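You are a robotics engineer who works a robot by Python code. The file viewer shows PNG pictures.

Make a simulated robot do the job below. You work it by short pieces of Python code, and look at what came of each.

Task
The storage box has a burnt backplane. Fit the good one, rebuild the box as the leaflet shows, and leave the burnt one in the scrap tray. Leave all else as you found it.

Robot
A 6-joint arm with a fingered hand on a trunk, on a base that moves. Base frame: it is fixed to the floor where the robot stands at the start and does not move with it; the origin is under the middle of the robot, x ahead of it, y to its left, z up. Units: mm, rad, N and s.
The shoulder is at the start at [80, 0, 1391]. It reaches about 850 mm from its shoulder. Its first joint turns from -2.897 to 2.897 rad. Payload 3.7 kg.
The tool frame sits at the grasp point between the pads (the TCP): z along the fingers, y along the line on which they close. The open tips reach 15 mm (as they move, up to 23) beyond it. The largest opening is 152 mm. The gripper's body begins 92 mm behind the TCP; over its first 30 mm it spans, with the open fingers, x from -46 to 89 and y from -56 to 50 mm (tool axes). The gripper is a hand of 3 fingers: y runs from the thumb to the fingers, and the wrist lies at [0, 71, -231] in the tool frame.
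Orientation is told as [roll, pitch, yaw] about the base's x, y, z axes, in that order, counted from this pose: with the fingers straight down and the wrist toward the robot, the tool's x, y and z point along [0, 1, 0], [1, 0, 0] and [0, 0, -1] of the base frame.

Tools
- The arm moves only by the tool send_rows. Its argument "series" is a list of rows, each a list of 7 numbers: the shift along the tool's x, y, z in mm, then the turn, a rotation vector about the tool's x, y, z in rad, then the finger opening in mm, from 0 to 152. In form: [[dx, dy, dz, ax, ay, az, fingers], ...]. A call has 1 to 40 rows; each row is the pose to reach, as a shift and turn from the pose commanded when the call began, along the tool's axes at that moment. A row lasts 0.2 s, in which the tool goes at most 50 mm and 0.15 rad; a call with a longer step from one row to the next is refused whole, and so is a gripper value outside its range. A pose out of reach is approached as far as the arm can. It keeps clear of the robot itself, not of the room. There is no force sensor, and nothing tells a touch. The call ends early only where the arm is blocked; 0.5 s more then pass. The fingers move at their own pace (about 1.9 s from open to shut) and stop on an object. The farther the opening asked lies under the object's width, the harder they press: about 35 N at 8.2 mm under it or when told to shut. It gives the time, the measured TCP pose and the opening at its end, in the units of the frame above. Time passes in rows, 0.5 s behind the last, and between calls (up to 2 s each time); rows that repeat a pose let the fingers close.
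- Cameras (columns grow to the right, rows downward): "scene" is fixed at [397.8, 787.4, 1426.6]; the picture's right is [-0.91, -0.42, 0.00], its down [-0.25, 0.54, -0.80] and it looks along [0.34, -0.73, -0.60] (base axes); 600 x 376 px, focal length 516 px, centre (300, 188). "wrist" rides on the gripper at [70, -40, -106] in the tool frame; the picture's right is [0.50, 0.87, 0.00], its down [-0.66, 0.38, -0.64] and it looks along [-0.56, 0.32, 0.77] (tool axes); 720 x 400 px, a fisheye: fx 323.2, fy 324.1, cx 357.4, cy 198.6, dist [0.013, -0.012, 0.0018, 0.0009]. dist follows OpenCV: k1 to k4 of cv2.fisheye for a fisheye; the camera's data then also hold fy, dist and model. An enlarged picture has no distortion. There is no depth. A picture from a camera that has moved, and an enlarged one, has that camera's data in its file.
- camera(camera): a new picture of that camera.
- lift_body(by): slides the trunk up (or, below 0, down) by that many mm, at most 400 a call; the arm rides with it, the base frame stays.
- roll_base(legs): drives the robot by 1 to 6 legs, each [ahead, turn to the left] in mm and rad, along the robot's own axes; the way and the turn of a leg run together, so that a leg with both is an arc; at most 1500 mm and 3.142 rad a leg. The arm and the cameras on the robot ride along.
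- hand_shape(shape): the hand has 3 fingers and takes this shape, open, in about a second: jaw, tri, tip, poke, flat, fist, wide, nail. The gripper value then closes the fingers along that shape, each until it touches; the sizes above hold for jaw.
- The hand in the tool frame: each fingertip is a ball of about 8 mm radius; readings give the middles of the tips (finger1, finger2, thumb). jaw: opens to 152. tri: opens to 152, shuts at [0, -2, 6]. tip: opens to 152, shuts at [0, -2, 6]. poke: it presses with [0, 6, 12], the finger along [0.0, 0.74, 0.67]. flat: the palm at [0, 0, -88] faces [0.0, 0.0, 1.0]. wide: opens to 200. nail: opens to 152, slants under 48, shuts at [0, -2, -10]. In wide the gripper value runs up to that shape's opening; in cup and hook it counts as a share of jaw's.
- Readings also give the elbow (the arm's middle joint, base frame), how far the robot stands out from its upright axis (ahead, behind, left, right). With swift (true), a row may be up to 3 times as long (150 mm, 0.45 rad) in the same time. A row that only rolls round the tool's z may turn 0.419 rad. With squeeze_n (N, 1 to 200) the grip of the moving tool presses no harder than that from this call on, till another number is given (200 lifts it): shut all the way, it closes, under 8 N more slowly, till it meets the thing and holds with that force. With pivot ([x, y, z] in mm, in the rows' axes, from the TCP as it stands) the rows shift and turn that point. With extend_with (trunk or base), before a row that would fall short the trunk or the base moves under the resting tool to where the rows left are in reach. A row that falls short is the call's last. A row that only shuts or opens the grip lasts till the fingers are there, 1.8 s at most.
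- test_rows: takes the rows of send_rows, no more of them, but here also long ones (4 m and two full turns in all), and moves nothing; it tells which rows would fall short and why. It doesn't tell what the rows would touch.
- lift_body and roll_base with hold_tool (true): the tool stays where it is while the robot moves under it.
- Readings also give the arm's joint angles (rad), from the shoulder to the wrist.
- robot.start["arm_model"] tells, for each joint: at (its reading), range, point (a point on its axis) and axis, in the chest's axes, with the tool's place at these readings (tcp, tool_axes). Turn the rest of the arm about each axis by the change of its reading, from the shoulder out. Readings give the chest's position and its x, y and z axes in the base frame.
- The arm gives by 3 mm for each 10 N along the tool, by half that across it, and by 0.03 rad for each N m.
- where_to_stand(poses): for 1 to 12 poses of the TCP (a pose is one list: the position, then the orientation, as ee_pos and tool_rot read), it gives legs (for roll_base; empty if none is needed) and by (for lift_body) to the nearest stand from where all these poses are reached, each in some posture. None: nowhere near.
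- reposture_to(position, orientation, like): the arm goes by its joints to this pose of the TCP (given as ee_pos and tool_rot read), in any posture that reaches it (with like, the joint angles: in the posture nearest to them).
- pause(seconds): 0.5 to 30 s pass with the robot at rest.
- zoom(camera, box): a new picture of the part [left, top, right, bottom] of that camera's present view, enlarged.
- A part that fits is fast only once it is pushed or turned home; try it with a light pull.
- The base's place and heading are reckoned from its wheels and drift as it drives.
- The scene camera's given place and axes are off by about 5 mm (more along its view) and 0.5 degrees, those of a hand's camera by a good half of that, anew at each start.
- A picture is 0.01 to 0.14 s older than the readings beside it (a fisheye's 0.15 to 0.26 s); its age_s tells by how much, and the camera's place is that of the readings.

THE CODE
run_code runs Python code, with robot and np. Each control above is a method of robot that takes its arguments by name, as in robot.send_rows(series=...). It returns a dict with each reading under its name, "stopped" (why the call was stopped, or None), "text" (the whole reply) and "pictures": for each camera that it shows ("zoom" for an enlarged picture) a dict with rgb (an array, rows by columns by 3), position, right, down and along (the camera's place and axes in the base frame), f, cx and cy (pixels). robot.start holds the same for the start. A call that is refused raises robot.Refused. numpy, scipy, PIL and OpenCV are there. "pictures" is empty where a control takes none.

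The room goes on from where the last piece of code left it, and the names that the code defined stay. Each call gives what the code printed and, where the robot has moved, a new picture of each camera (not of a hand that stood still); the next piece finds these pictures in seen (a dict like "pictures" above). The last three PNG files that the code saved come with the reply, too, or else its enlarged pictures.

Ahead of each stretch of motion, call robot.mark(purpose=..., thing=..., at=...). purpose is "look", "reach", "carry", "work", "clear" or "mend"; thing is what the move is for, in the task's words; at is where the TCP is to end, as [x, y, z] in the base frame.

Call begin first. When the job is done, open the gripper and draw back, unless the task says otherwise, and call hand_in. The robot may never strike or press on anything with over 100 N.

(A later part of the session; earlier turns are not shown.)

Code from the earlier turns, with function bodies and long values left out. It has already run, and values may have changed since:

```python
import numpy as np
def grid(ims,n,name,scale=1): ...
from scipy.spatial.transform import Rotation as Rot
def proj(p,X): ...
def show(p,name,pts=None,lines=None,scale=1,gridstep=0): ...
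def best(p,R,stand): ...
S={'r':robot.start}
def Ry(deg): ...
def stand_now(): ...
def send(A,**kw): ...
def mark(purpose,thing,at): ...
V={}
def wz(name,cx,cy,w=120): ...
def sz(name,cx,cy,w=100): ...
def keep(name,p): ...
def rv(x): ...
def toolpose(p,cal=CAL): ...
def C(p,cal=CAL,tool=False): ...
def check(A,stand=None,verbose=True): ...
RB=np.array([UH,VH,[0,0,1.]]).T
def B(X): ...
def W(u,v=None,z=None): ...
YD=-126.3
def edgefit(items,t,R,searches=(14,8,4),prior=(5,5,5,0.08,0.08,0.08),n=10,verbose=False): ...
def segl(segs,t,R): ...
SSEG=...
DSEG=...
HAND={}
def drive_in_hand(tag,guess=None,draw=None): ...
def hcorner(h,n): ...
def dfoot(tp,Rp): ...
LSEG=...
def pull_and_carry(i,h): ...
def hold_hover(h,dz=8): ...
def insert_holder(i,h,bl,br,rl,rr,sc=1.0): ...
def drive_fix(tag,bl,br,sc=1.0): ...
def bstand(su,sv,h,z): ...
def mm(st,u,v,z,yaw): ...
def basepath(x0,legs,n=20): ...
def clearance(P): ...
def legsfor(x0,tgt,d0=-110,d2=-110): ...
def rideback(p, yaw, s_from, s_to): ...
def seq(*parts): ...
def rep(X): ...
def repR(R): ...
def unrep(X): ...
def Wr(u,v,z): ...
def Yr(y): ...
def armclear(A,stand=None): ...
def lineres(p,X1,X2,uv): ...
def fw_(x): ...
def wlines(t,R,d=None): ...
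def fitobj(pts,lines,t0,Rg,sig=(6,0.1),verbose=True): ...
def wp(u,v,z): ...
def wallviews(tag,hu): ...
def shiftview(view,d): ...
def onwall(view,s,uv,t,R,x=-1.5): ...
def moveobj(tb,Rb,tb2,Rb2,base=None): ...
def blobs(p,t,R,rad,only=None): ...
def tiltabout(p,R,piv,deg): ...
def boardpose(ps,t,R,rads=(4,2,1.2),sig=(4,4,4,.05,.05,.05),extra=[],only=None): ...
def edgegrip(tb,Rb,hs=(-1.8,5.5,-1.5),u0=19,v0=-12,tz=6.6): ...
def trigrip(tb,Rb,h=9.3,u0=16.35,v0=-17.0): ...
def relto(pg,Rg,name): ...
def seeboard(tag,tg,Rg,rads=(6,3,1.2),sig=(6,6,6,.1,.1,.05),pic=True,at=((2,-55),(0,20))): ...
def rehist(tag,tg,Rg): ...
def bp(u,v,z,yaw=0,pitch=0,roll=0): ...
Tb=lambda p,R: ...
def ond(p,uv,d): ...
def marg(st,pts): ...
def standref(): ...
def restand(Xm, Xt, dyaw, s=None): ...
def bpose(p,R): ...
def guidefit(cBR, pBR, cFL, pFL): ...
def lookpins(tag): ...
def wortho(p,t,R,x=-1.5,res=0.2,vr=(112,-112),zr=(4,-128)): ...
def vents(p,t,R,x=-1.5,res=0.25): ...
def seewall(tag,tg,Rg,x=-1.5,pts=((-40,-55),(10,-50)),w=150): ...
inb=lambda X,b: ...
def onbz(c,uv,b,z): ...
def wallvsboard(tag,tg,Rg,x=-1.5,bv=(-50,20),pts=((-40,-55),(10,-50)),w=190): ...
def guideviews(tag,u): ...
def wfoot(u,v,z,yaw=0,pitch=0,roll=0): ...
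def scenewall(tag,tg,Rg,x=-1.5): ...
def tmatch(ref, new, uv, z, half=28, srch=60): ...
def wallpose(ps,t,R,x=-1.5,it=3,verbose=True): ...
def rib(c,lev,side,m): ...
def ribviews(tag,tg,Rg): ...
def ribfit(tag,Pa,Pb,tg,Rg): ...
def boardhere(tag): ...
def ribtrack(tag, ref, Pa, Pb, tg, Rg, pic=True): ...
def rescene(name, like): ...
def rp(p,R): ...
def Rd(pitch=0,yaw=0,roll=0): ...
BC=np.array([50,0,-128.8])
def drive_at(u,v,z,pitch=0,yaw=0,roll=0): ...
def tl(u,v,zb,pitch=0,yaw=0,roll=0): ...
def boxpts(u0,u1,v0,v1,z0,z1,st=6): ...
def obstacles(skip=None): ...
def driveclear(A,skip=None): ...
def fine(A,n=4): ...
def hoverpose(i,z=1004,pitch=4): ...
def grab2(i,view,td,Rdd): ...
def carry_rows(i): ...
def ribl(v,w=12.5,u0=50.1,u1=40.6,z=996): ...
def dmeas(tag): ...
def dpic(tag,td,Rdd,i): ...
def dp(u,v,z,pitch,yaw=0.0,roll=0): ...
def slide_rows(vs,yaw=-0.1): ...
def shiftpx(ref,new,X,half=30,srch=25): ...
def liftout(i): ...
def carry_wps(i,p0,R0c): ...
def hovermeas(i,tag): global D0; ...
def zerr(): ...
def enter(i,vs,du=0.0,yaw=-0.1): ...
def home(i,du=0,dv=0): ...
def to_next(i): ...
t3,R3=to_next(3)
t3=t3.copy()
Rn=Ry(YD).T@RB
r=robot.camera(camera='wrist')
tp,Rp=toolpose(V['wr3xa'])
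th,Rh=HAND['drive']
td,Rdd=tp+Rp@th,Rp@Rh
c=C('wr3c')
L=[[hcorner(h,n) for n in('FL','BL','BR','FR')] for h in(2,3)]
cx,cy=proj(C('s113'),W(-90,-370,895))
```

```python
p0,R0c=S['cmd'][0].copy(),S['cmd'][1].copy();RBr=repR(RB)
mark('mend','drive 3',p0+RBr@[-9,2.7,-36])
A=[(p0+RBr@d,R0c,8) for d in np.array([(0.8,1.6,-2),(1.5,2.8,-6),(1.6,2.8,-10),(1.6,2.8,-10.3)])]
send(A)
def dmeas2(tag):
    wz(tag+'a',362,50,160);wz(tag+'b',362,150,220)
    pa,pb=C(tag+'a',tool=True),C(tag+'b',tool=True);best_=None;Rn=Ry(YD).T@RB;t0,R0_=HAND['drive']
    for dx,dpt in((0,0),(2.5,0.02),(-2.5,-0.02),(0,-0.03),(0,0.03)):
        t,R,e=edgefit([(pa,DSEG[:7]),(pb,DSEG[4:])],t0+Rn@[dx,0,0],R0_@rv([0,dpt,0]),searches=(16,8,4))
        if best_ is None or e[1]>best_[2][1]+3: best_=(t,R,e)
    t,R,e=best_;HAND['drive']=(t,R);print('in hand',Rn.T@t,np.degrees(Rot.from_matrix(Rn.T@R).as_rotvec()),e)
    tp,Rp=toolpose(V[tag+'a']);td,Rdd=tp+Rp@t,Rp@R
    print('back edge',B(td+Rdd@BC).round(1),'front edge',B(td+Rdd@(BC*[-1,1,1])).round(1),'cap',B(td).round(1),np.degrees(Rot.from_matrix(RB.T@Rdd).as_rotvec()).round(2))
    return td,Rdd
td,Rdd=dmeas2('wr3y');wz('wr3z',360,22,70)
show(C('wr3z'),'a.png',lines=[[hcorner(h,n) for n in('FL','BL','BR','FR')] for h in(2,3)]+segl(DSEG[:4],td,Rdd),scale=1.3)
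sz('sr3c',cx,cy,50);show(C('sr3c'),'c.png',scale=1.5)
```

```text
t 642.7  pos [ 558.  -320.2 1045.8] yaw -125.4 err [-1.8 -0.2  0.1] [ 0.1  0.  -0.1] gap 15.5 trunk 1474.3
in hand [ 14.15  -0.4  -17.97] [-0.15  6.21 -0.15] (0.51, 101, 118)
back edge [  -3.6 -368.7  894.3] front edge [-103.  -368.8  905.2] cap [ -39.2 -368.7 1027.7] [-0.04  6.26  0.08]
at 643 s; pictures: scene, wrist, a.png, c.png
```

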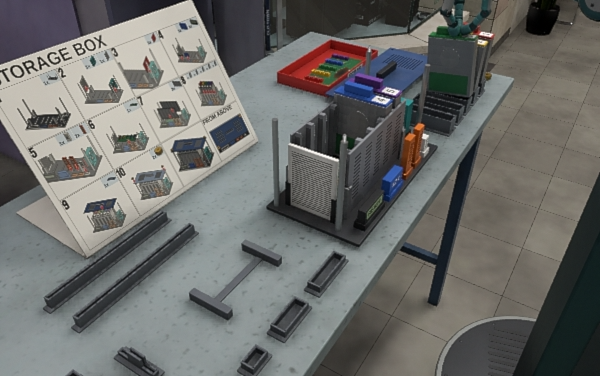

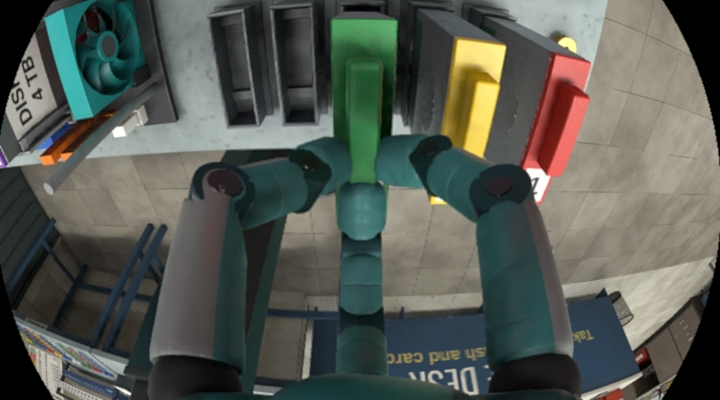

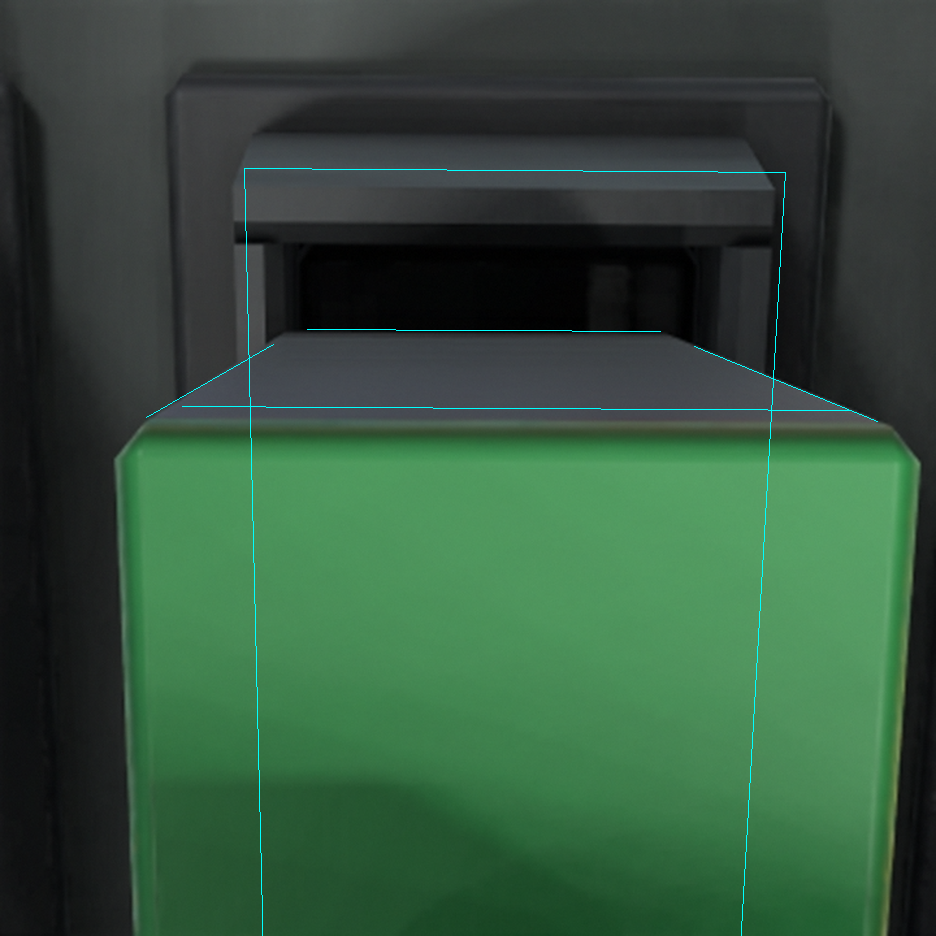

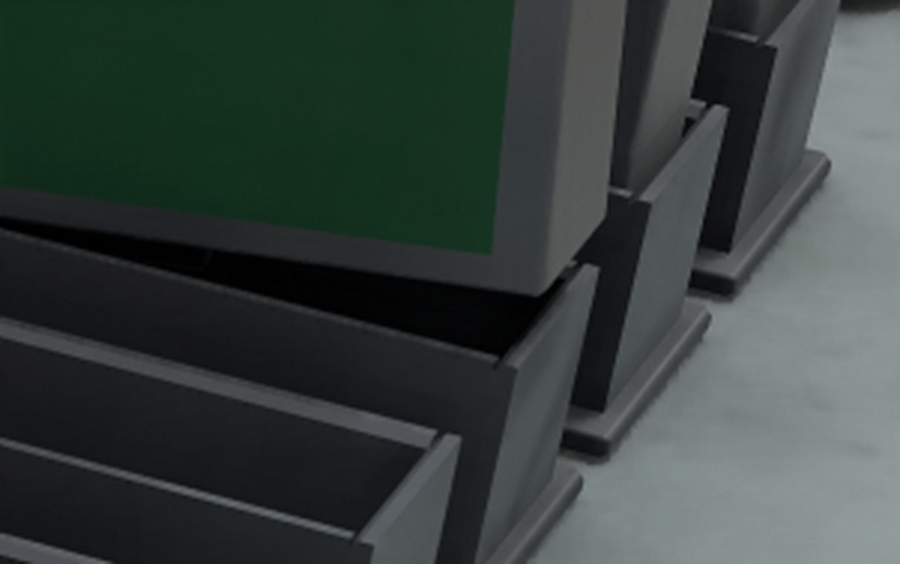

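```python
p0=S['cmd'][0].copy()
A=[(p0+RBr@d,R0c,8) for d in np.array([(2.6,-1.2,0),(4.4,-1.5,-1),(4.4,-1.5,-4.5),(4.4,-1.5,-8.5),(4.0,-1.5,-12.5),(3.4,-1.5,-14.5),(3.3,-1.5,-14.8)])]
send(A)
td,Rdd=dmeas2('wr3y');wz('wr3z',360,22,70)
show(C('wr3z'),'a.png',lines=[[hcorner(h,n) for n in('FL','BL','BR','FR')] for h in(2,3)]+segl(DSEG[:4],td,Rdd),scale=1.0)
sz('sr3c',cx,cy,50);show(C('sr3c'),'c.png',scale=1.5)
```

```text
t 644.6  pos [ 563.6 -322.4 1033.8] yaw -125.4 err [ 0.6 -0.6  2.9] [ 0.2 -0.1 -0.1] gap 12.0 trunk 1472.6
in hand [ 12.5   -0.51 -21.39] [-2.31  8.64 -0.15] (0.47, 70, 83)
back edge [  -4.8 -375.6  877.5] front edge [-103.7 -375.4  892.3] cap [ -35.1 -370.5 1012.2] [-2.22  8.55  0.07]
at 645 s; pictures: scene, wrist, a.png, c.png
```

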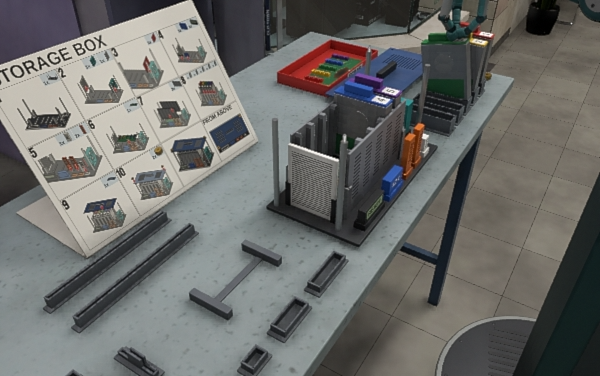

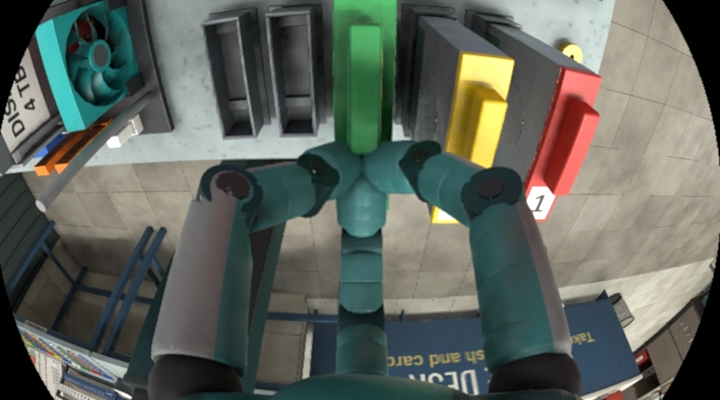

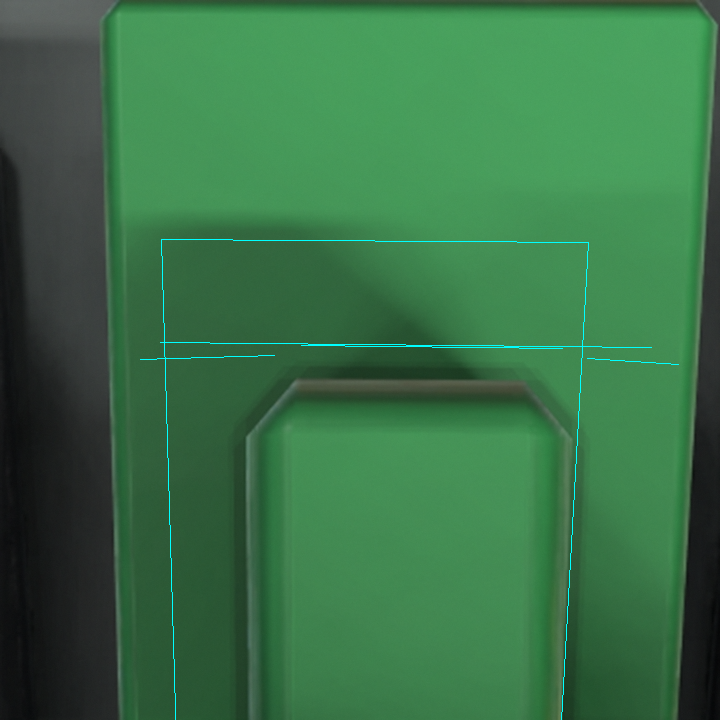

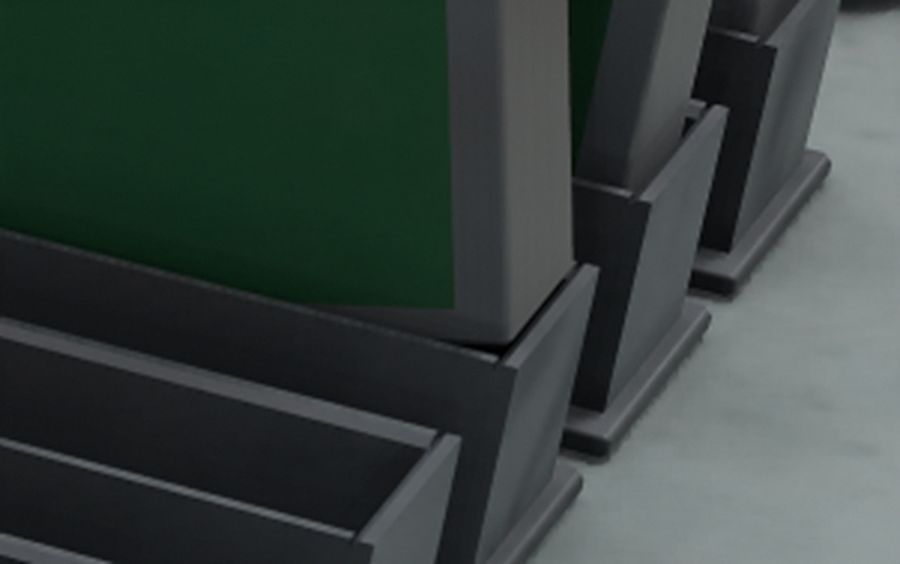

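```python
cx2,cy2=proj(C('s113'),W(-45,-370,960));sz('sr3e',cx2,cy2,150)
wz('wr3e',362,80,170)
keep('wr3f',robot.camera(camera='wrist')['pictures']['wrist'])
R_=Rd(11.5);t_=W(-101,-370,893.5)-R_@(BC*[-1,1,1]);print(B(t_),B(t_+R_@BC))
CAPS=[((-50,13,-0.5),(50,13,-0.5)),((50,13,-4.2),(-50,13,-4.2)),((50,13,-5),(50,13,-125)),((-50,13,-5),(-50,13,-125)),((-50,-13,-5),(-50,-13,-125))]
show(C('sr3e'),'a.png',lines=segl(SSEG+CAPS,t_,R_),scale=2.2)
show(C('wr3e'),'b.png',lines=segl(DSEG[3:],t_,R_),scale=1.3)
print(S['r']['fingertips'])
```

```text
[ -26.33 -370.   1009.75] [  -3.01 -370.    873.56]
[[8.1, 5.2, 3.5], [-1.4, 0.8, -1.2], [0.7, -8.3, 4.0]]
at 645 s; pictures: a.png, b.png
```

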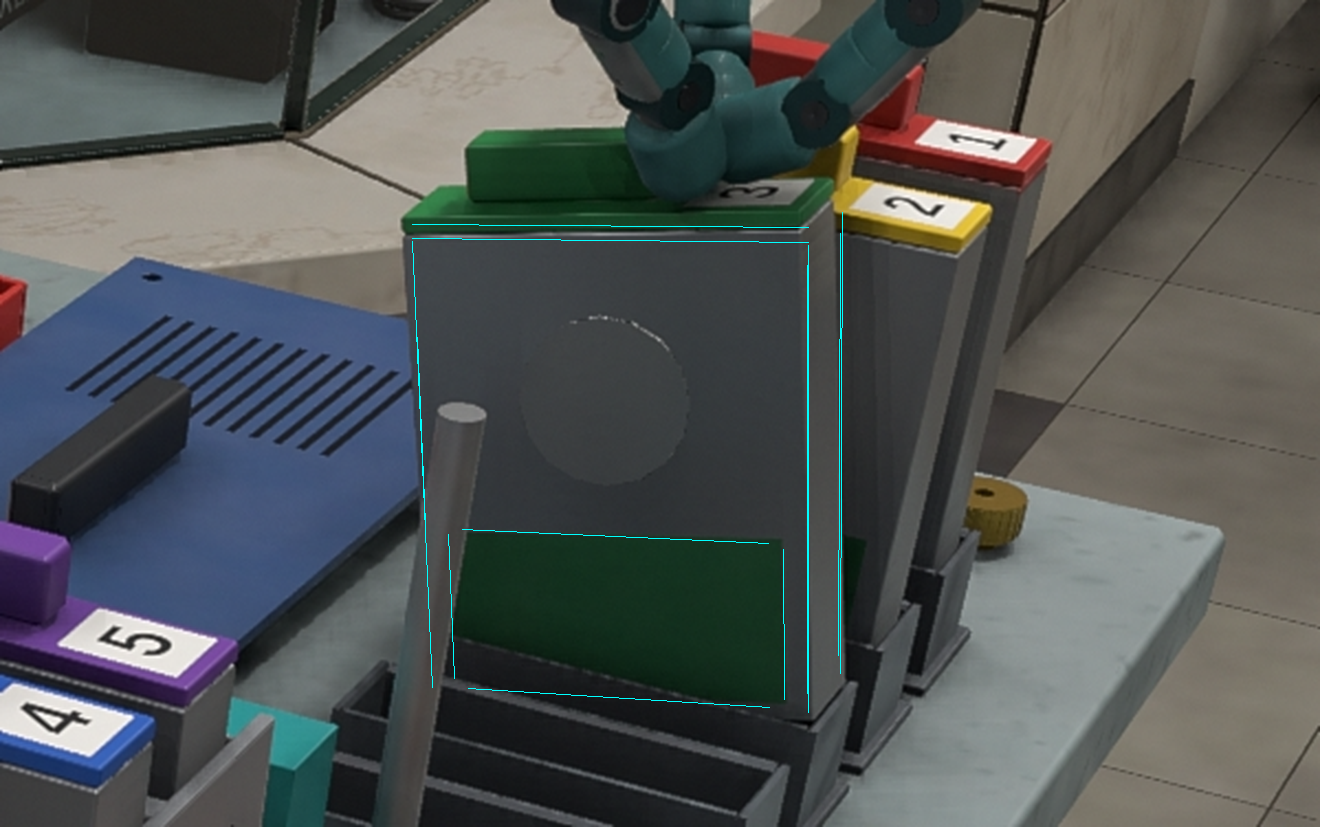

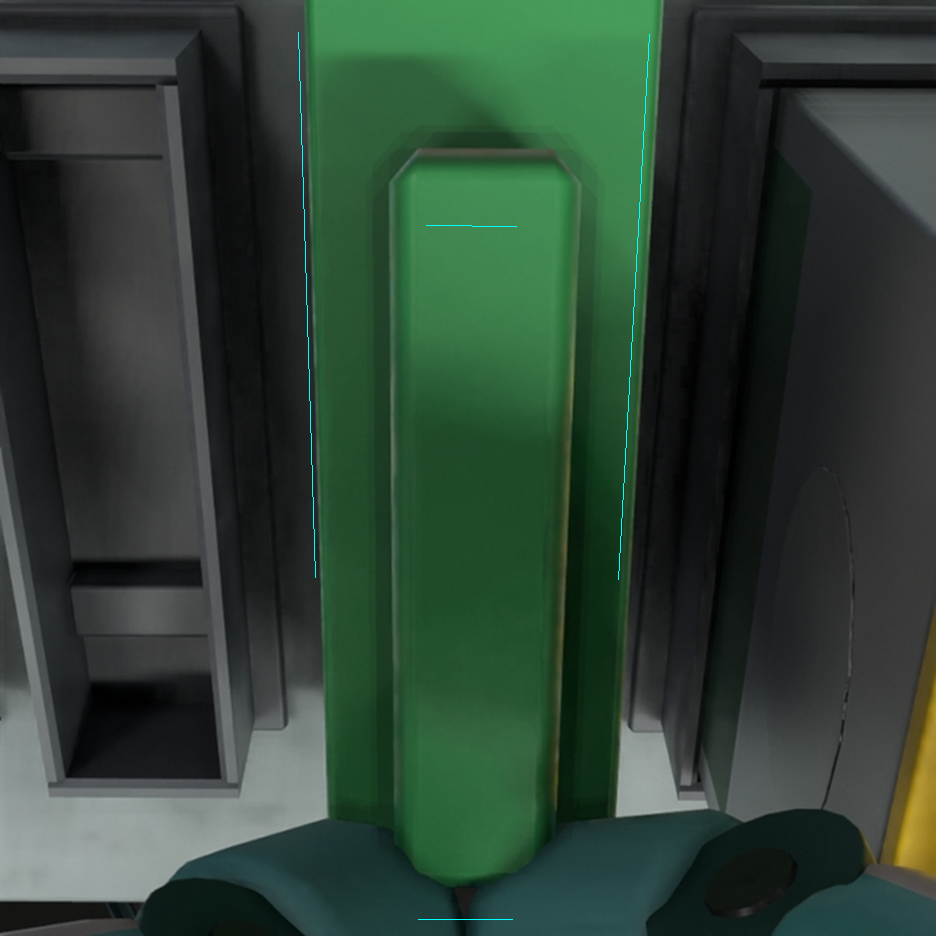

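```python
p0=S['cmd'][0].copy()
mark('mend','drive 3',p0+[0,0,12])
A=[(p0+[0,0,z],R0c,g) for z,g in((1,12),(3,16),(6,20),(10,24),(12,24),(12.3,24))]
send(A)
sz('sr3e',cx2,cy2,150);wz('wr3e',362,100,200)
show(C('sr3e'),'a.png',lines=segl(SSEG+CAPS,t_,R_),scale=2.2)
show(C('wr3e'),'b.png',scale=1.3)
```

```text
t 646.1  pos [ 562.2 -322.5 1044.1] yaw -125.4 err [-0.8 -0.7  0.9] [ 0.2 -0.1 -0.1] gap 25.0 trunk 1472.8
at 646 s; pictures: scene, wrist, a.png, b.png
```

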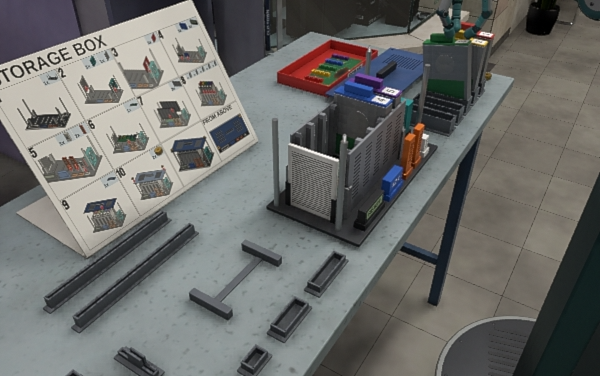

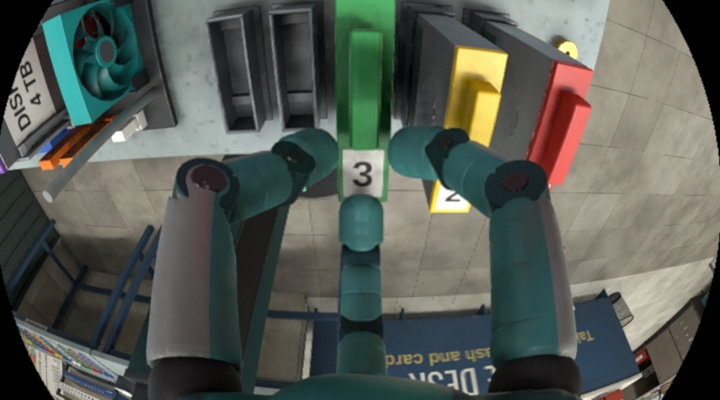

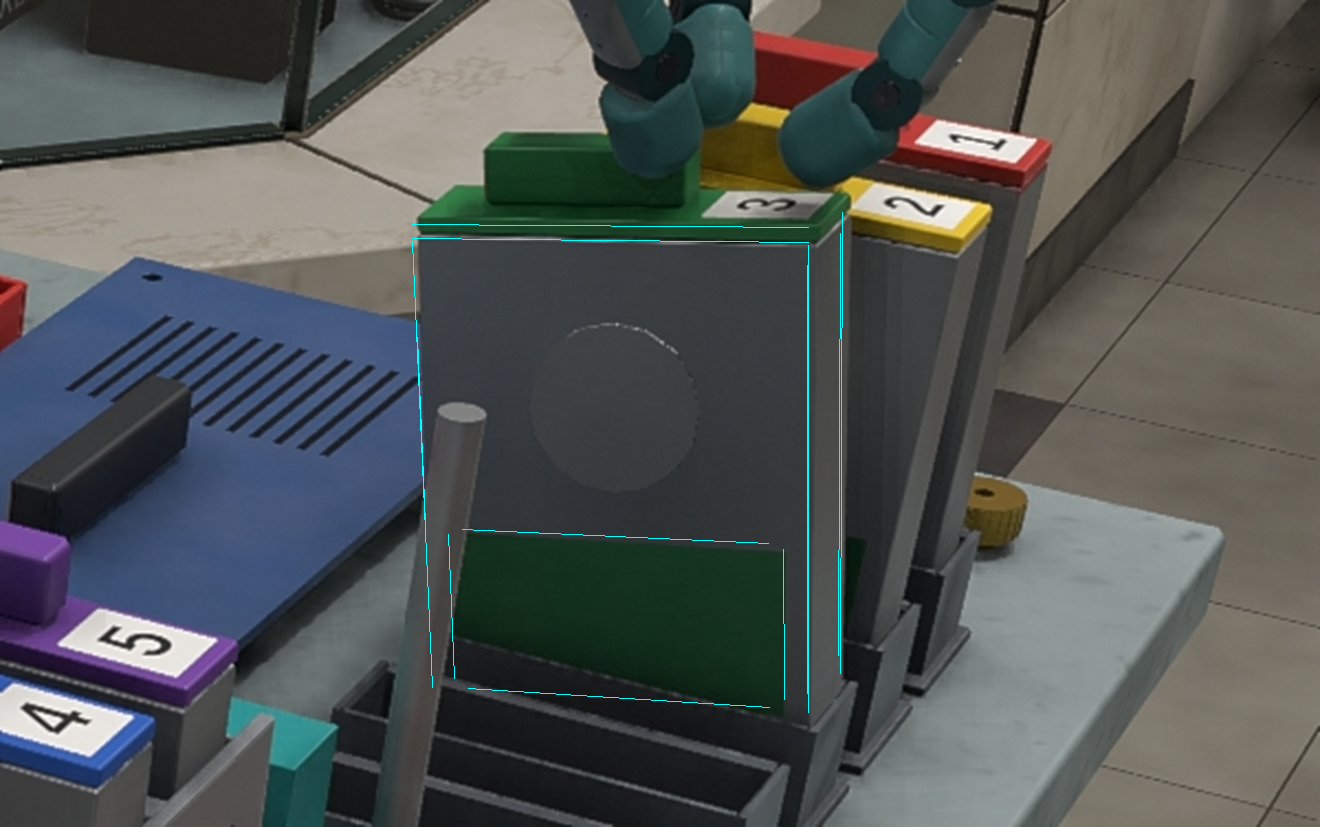

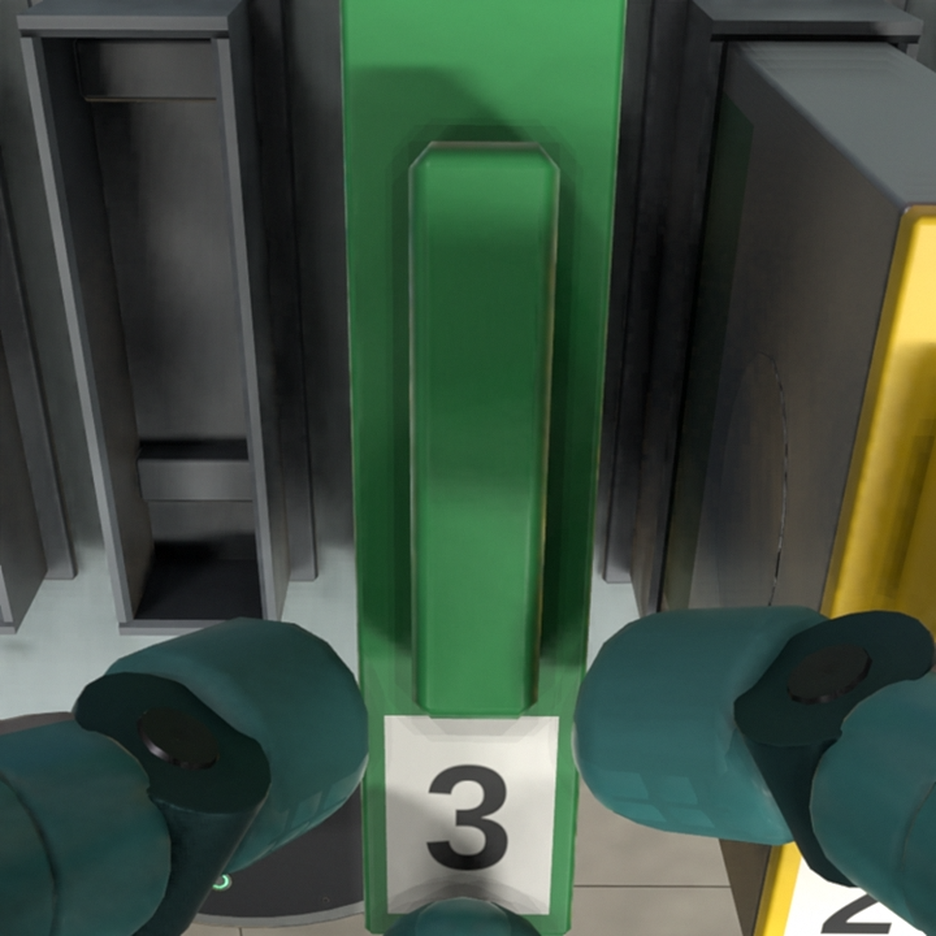

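```python
R_=Rd(10.7);t_=W(-101,-370.3,892)-R_@(BC*[-1,1,1])
wz('wr3g',362,150,160)
HSEG=[((30,5.6,12),(-12,5.6,12)),((30,-5.6,12),(-12,-5.6,12))]
t_,R_,e=edgefit([(C('sr3e'),SSEG[:1]+[((40,13,-80.5),(-40,13,-80.5)),((-43.8,13,-82),(-43.8,13,-122)),CAPS[1],((50,12.5,-8),(50,12.5,-60))])],t_,R_,searches=(8,4),prior=(3,0.5,3,0.01,0.03,0.003),verbose=True)
print(B(t_),np.degrees(Rot.from_matrix(RB.T@R_).as_rotvec()),e)
LS=[LSEG[i] for i in (0,1,2,5,6)]+[((-20.3,9.5,0),(-20.3,6,0)),((-20.3,-9.5,0),(-20.3,-6,0))]
t2,R2,e=edgefit([(C('wr3e'),LS),(C('wr3g'),LS)],t_,R_,searches=(22,10,4),prior=(4,4,1,0.003,0.003,0.02),verbose=True)
print(B(t2),np.degrees(Rot.from_matrix(RB.T@R2).as_rotvec()),e,B(t2+R2@BC),B(t2+R2@(BC*[-1,1,1])))
grid([show(C(n),None,lines=segl(LSEG,t2,R2)) for n in('wr3e','wr3g')],2,'a.png')
Rg=R2@RB.T@Ry(YD)
for dz in (36,14,50): print(best(rep(t2+R2@[-5.8,0,dz]),repR(Rg),stand_now())[1])
```

```text
seg resid {0: -1.1, 1: -1.1, 2: 0.1, 3: 1.4, 4: -0.1}
[ -27.48 -370.13 1009.26] [ 1.15 11.34 -0.08] (0.43, 37, 48)
seg resid {0: -1.6, 1: 0.3, 2: -0.4, 3: -0.8, 4: 0.5, 5: 0.2, 6: 0.5}
[ -28.81 -370.7  1012.89] [ 0.98 11.06 -0.11] (0.47, 116, 129) [  -4.44 -368.49  876.91] [-102.58 -368.47  896.09]
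0.0619010606027488
0.10689284620323991
0.03464073432436332
at 646 s; pictures: a.png
```

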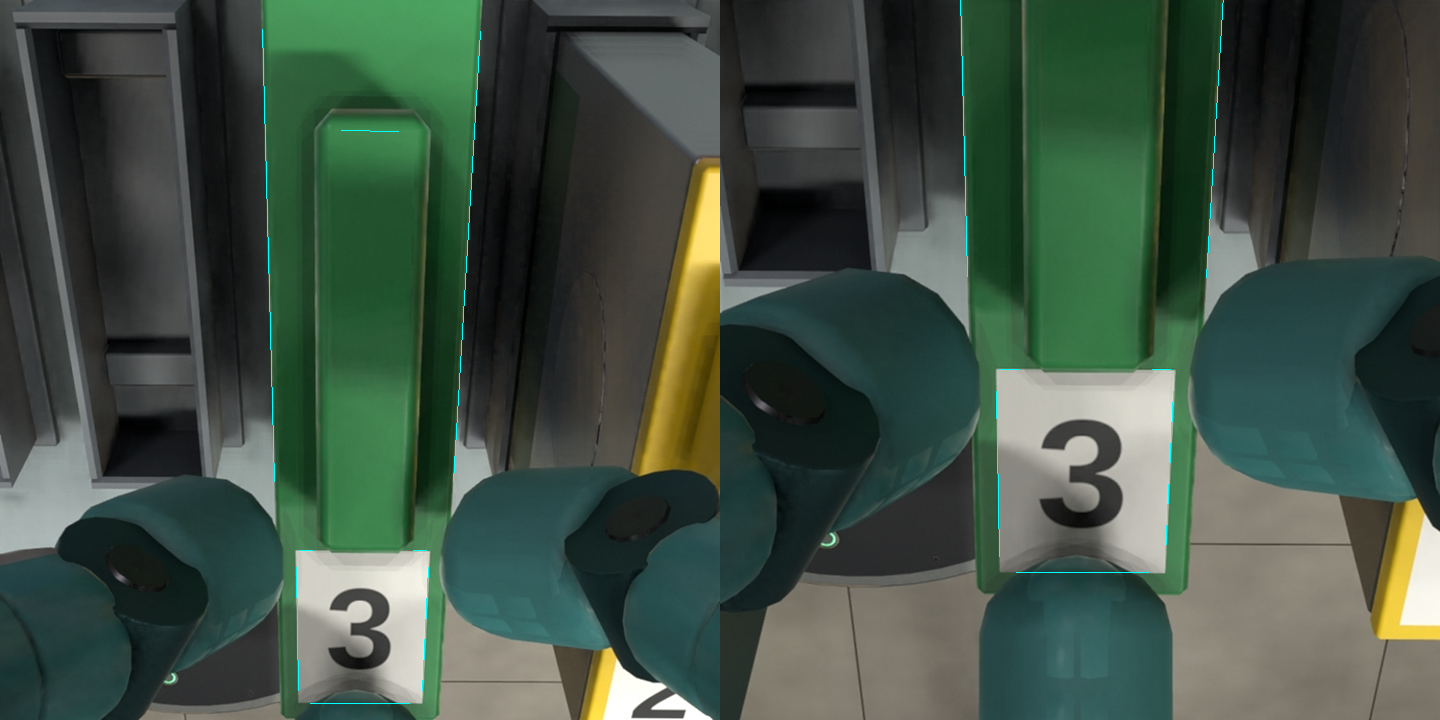

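```python
Rt=Rd(11.0,0,0.6);tt=W(-29.7,-370.6,1010.2)
Rg=Rt@RB.T@Ry(YD);pc,Rc=relto(tt+Rt@[-6,0,31],Rg,'wr3e')
mark('mend','drive 3',pc)
A=seq(('m',[(pc+[0,0,2],Rc,26)],dict(v=12,w=0.08)),('m',[(pc+[0,0,0.3],)]),('m',[(pc,)]));check(A);send(A)
wz('wq3b',362,130,220)
t3,R3,e=edgefit([(C('wq3b'),LSEG[:7])],tt,Rt,searches=(18,8,4),prior=(5,5,0.3,0.0005,0.0005,0.03));print(B(t3),np.degrees(Rot.from_matrix(RB.T@R3).as_rotvec()),e)
tp,Rp=toolpose(V['wq3b']);print('tcp in drive',R3.T@(tp-t3))
show(C('wq3b'),'a.png',lines=segl(LSEG,t3,R3))
```

```text
rows 6 min margin 0.07 at 3 max joint step 0.11
t 647.5  pos [ 580.6 -324.  1040.7] yaw -124.7 err [-1.6  0.9 -0.4] [-0.1 -0.   0.4] gap 25.8 trunk 1472.8
[ -29.67 -370.53 1010.12] [ 0.61 11.    0.09] (0.37, 57, 65)
tcp in drive [-6.65  0.24 30.14]
at 648 s; pictures: scene, wrist, a.png
```

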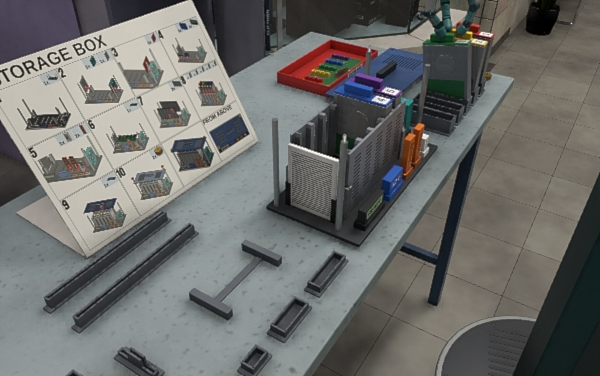

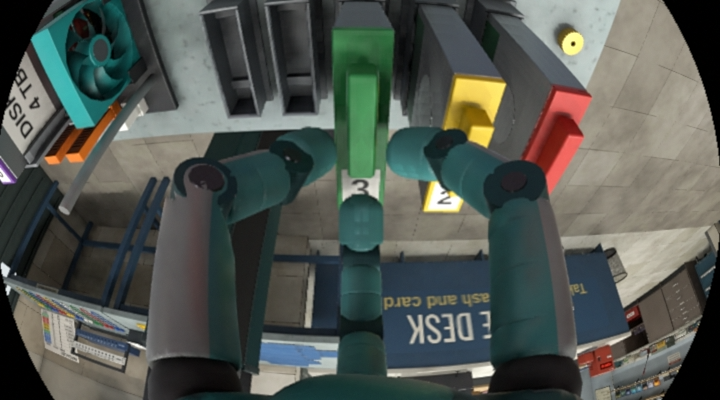

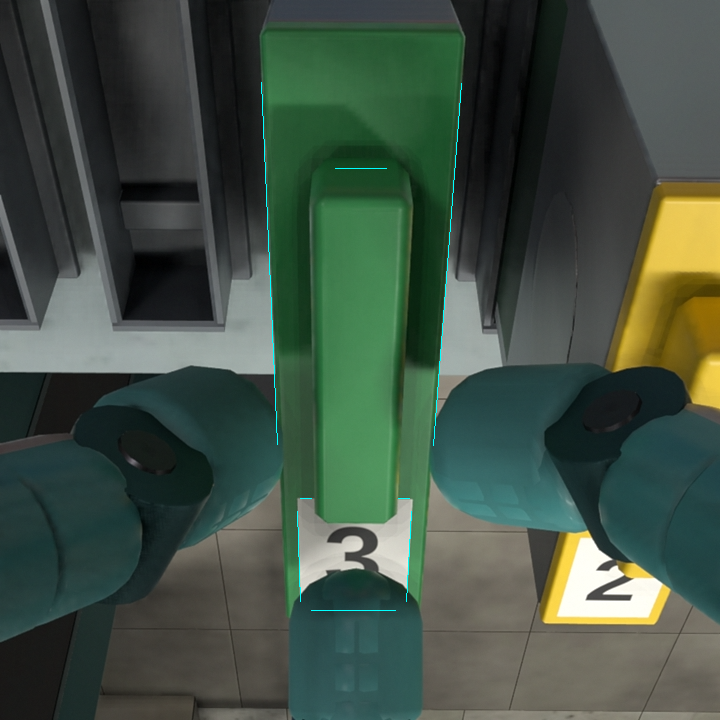

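```python
pc=S['cmd'][0]+repR(R3)@[0.7,-0.2,-17.2]
A=seq(('m',[(pc+repR(R3)@[0,0,0.4],None,26)],dict(v=7)),('m',[(pc,)]));send(A)
wz('wq3c',362,130,220);tp,Rp=toolpose(V['wq3c'])
t,R,e=edgefit([(C('wq3c'),DSEG[3:])],t3,R3,searches=(18,8,4),prior=(5,5,2,0.0005,0.0005,0.03));print(B(t),e,'tcp in drive',R.T@(tp-t))
show(C('wq3c'),'b.png',lines=segl(DSEG,t,R))
sz('sr3g',cx2,cy2-30,70);show(V['sr3g'],'c.png',scale=1.5)
```

```text
t 648.9  pos [ 580.3 -324.8 1026.5] yaw -124.9 err [ 0.7 -0.1  2.4] [-0.2 -0.1  0.2] gap 27.1 trunk 1473.8
[ -27.55 -369.94 1009.07] (0.81, 49, 70) tcp in drive [-6.74 -0.76 16.9 ]
at 649 s; pictures: scene, wrist, b.png, c.png
```

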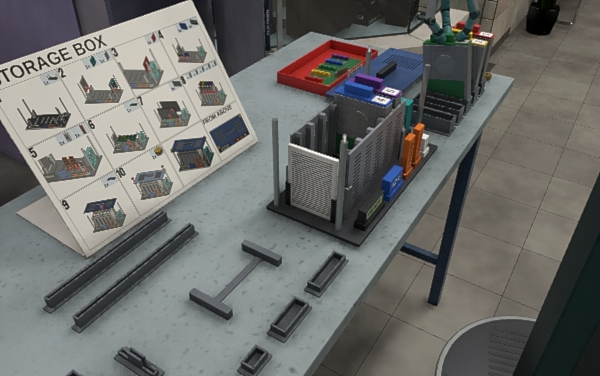

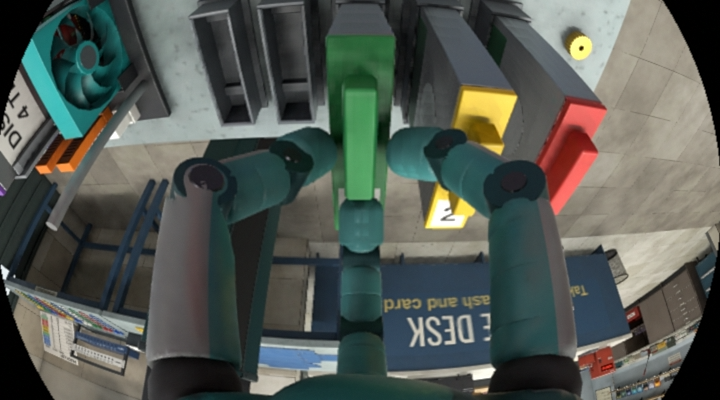

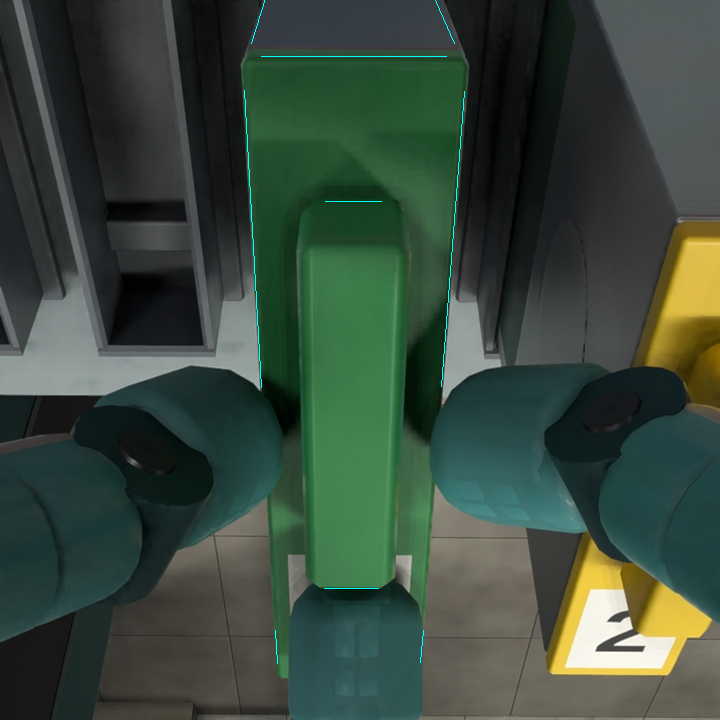

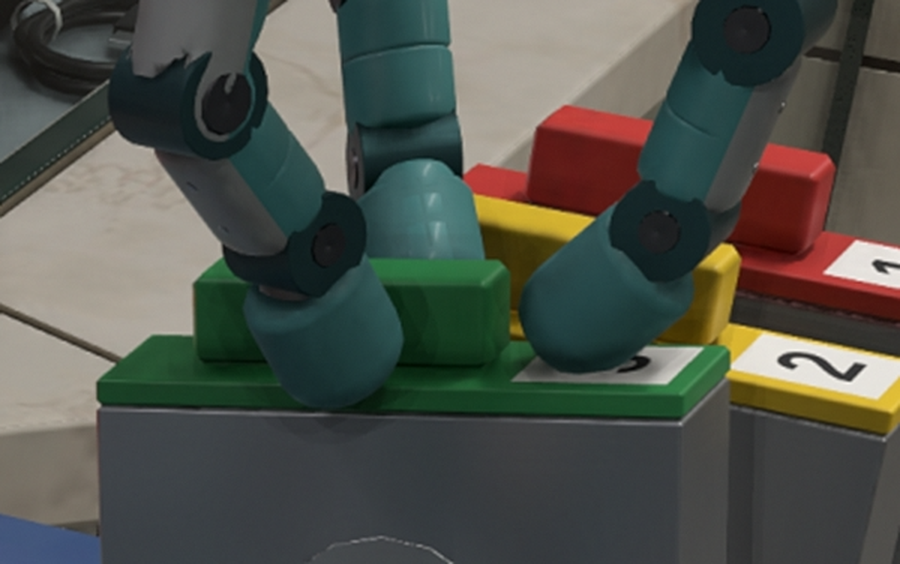

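```python
pc=S['cmd'][0]+repR(R3)@[0.5,0.4,2.2]
send([(pc,S['cmd'][1],26),(pc,S['cmd'][1],8),(pc,S['cmd'][1],8)],squeeze_n=20)
HAND['drive']=(Rn@[7.5,0,-16],Rn.copy())
td,Rdd=dmeas2('wq3d');print(S['r']['fingertips'],[round(float(np.hypot(*f[:2])),1) for f in S['r']['fingertips']])
th,Rh=HAND['drive'];grid([show(C('wq3d'+k,tool=True),None,lines=segl(DSEG,th,Rh)) for k in 'ab'],2,'a.png')
sz('sr3g',cx2,cy2-30,70);show(V['sr3g'],'c.png',scale=1.5)
```

```text
t 650.4  pos [ 579.8 -324.8 1026.7] yaw -124.9 err [-0.7 -0.4  0.6] [-0.2 -0.1  0.2] gap 16.5 trunk 1473.8
in hand [  8.46   0.42 -15.29] [-0.1  -0.54 -0.15] (0.47, 114, 128)
back edge [  -0.1 -370.   874.1] front edge [ -98.5 -370.3  892.2] cap [ -26.  -370.6 1009.8] [ 0.19 10.4   0.11]
[[11.1, 6.6, 4.0], [-11.3, 7.1, 4.3], [0.4, -14.5, 4.2]] [12.9, 13.3, 14.5]
at 650 s; pictures: scene, wrist, a.png, c.png
```

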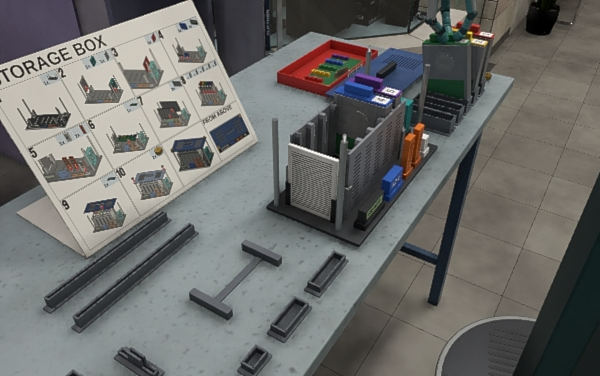

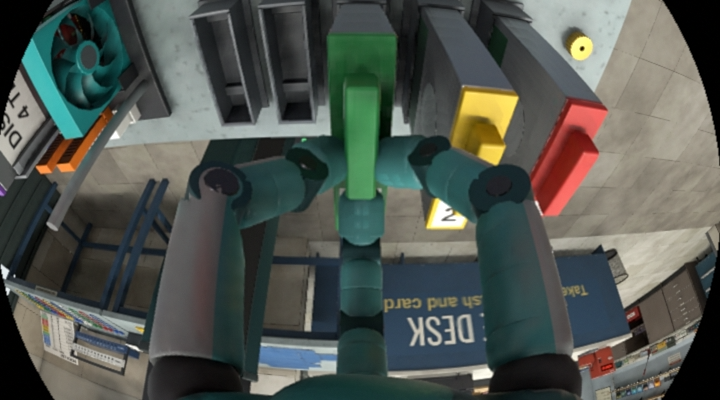

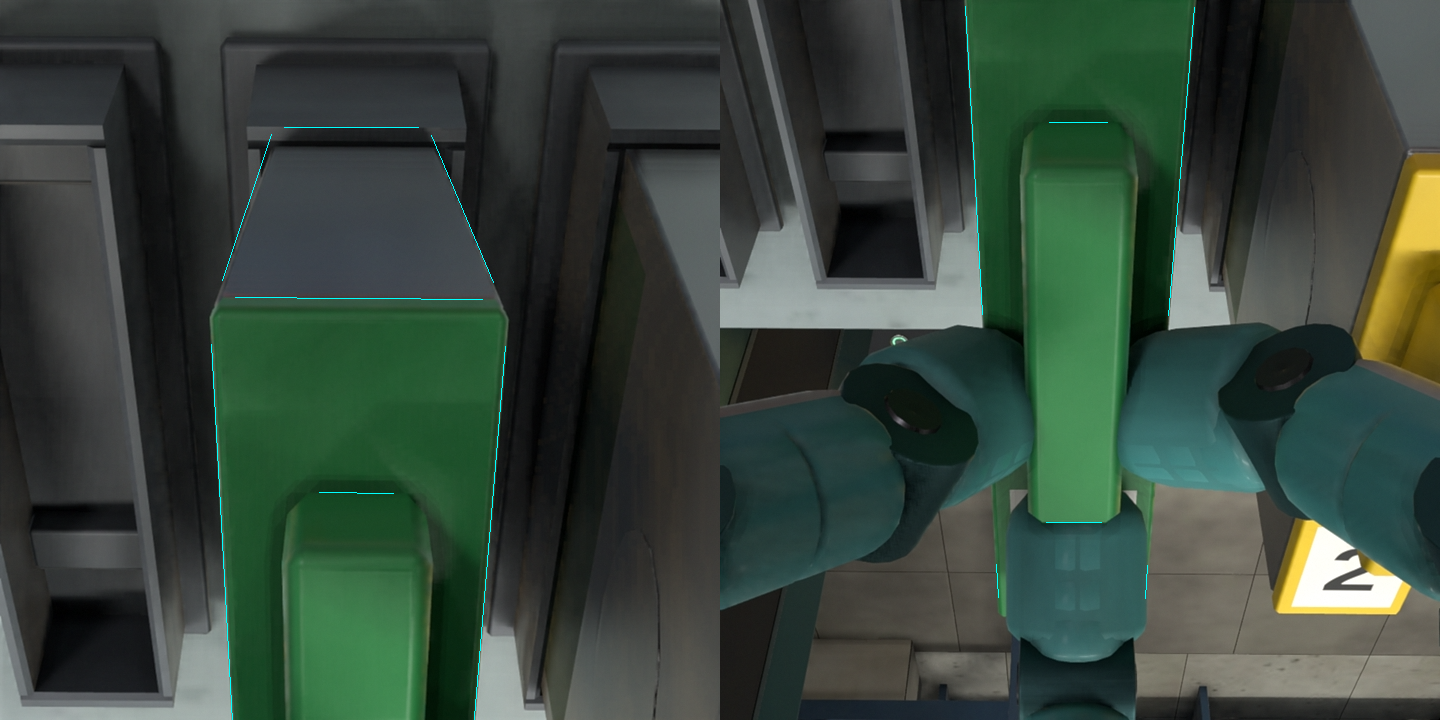

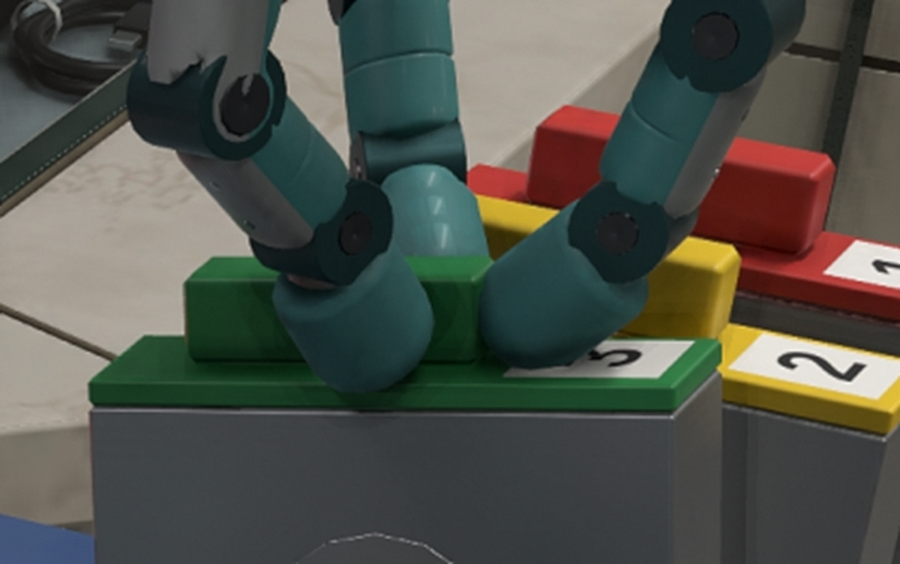

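```python
Rt=Rd(11.4,0,0.3);D0=(td,Rt,(S['cmd'][0].copy(),S['cmd'][1].copy()));b0=B(td+Rt@BC);print(b0)
HAND['drive']=(HAND['drive'][0],Rn@rv([0,0.008,0]))
mark('carry','drive 3',hoverpose(3)[0])
A=[(*dp(b0[0]+du,b0[1],b0[2]+dz,pt,0,0.3),8) for du,dz,pt in((0.2,4,11.3),(0.4,10,10.8),(0.9,18,9.3),(2,27,6.5),(4,36,3.5),(5,41,2),(5,41.4,2))]
assert check(A);send(A)
td,Rdd=dmeas2('wr3');print(S['r']['fingertips'],[round(float(np.hypot(*f[:2])),1) for f in S['r']['fingertips']])
th,Rh=HAND['drive'];grid([show(C('wr3'+k,tool=True),None,lines=segl(DSEG,th,Rh)) for k in 'ab'],2,'a.png')
A,ok=carry_rows(3)
```

```text
[  -2.46 -369.88  873.69]
rows 7 min margin 0.05 at 6 max joint step 0.10
t 652.2  pos [ 561.8 -322.2 1059.9] yaw -125.5 err [ 0.7  0.3 -1. ] [-0.1  0.3  0. ] gap 16.4 trunk 1473.4
in hand [  8.88   0.32 -15.94] [-0.65  1.09 -0.22] (0.41, 115, 129)
back edge [   1.5 -370.7  912.5] front edge [ -98.3 -370.5  917.8] cap [ -41.6 -369.9 1043.7] [-0.31  3.03 -0.1 ]
[[11.1, 6.6, 5.3], [-10.5, 6.5, 5.5], [0.4, -14.5, 4.2]] [12.9, 12.3, 14.5]
rows 21 min margin 0.02 at 8 max joint step 0.09
{'postBR': (11.9, 34), 'wf': (15.0, 80), 'wb': (2.2, 80), 'b5': (23.6, 51), 'b4': (12.7, 62)}
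at 652 s; pictures: scene, wrist, a.png
```

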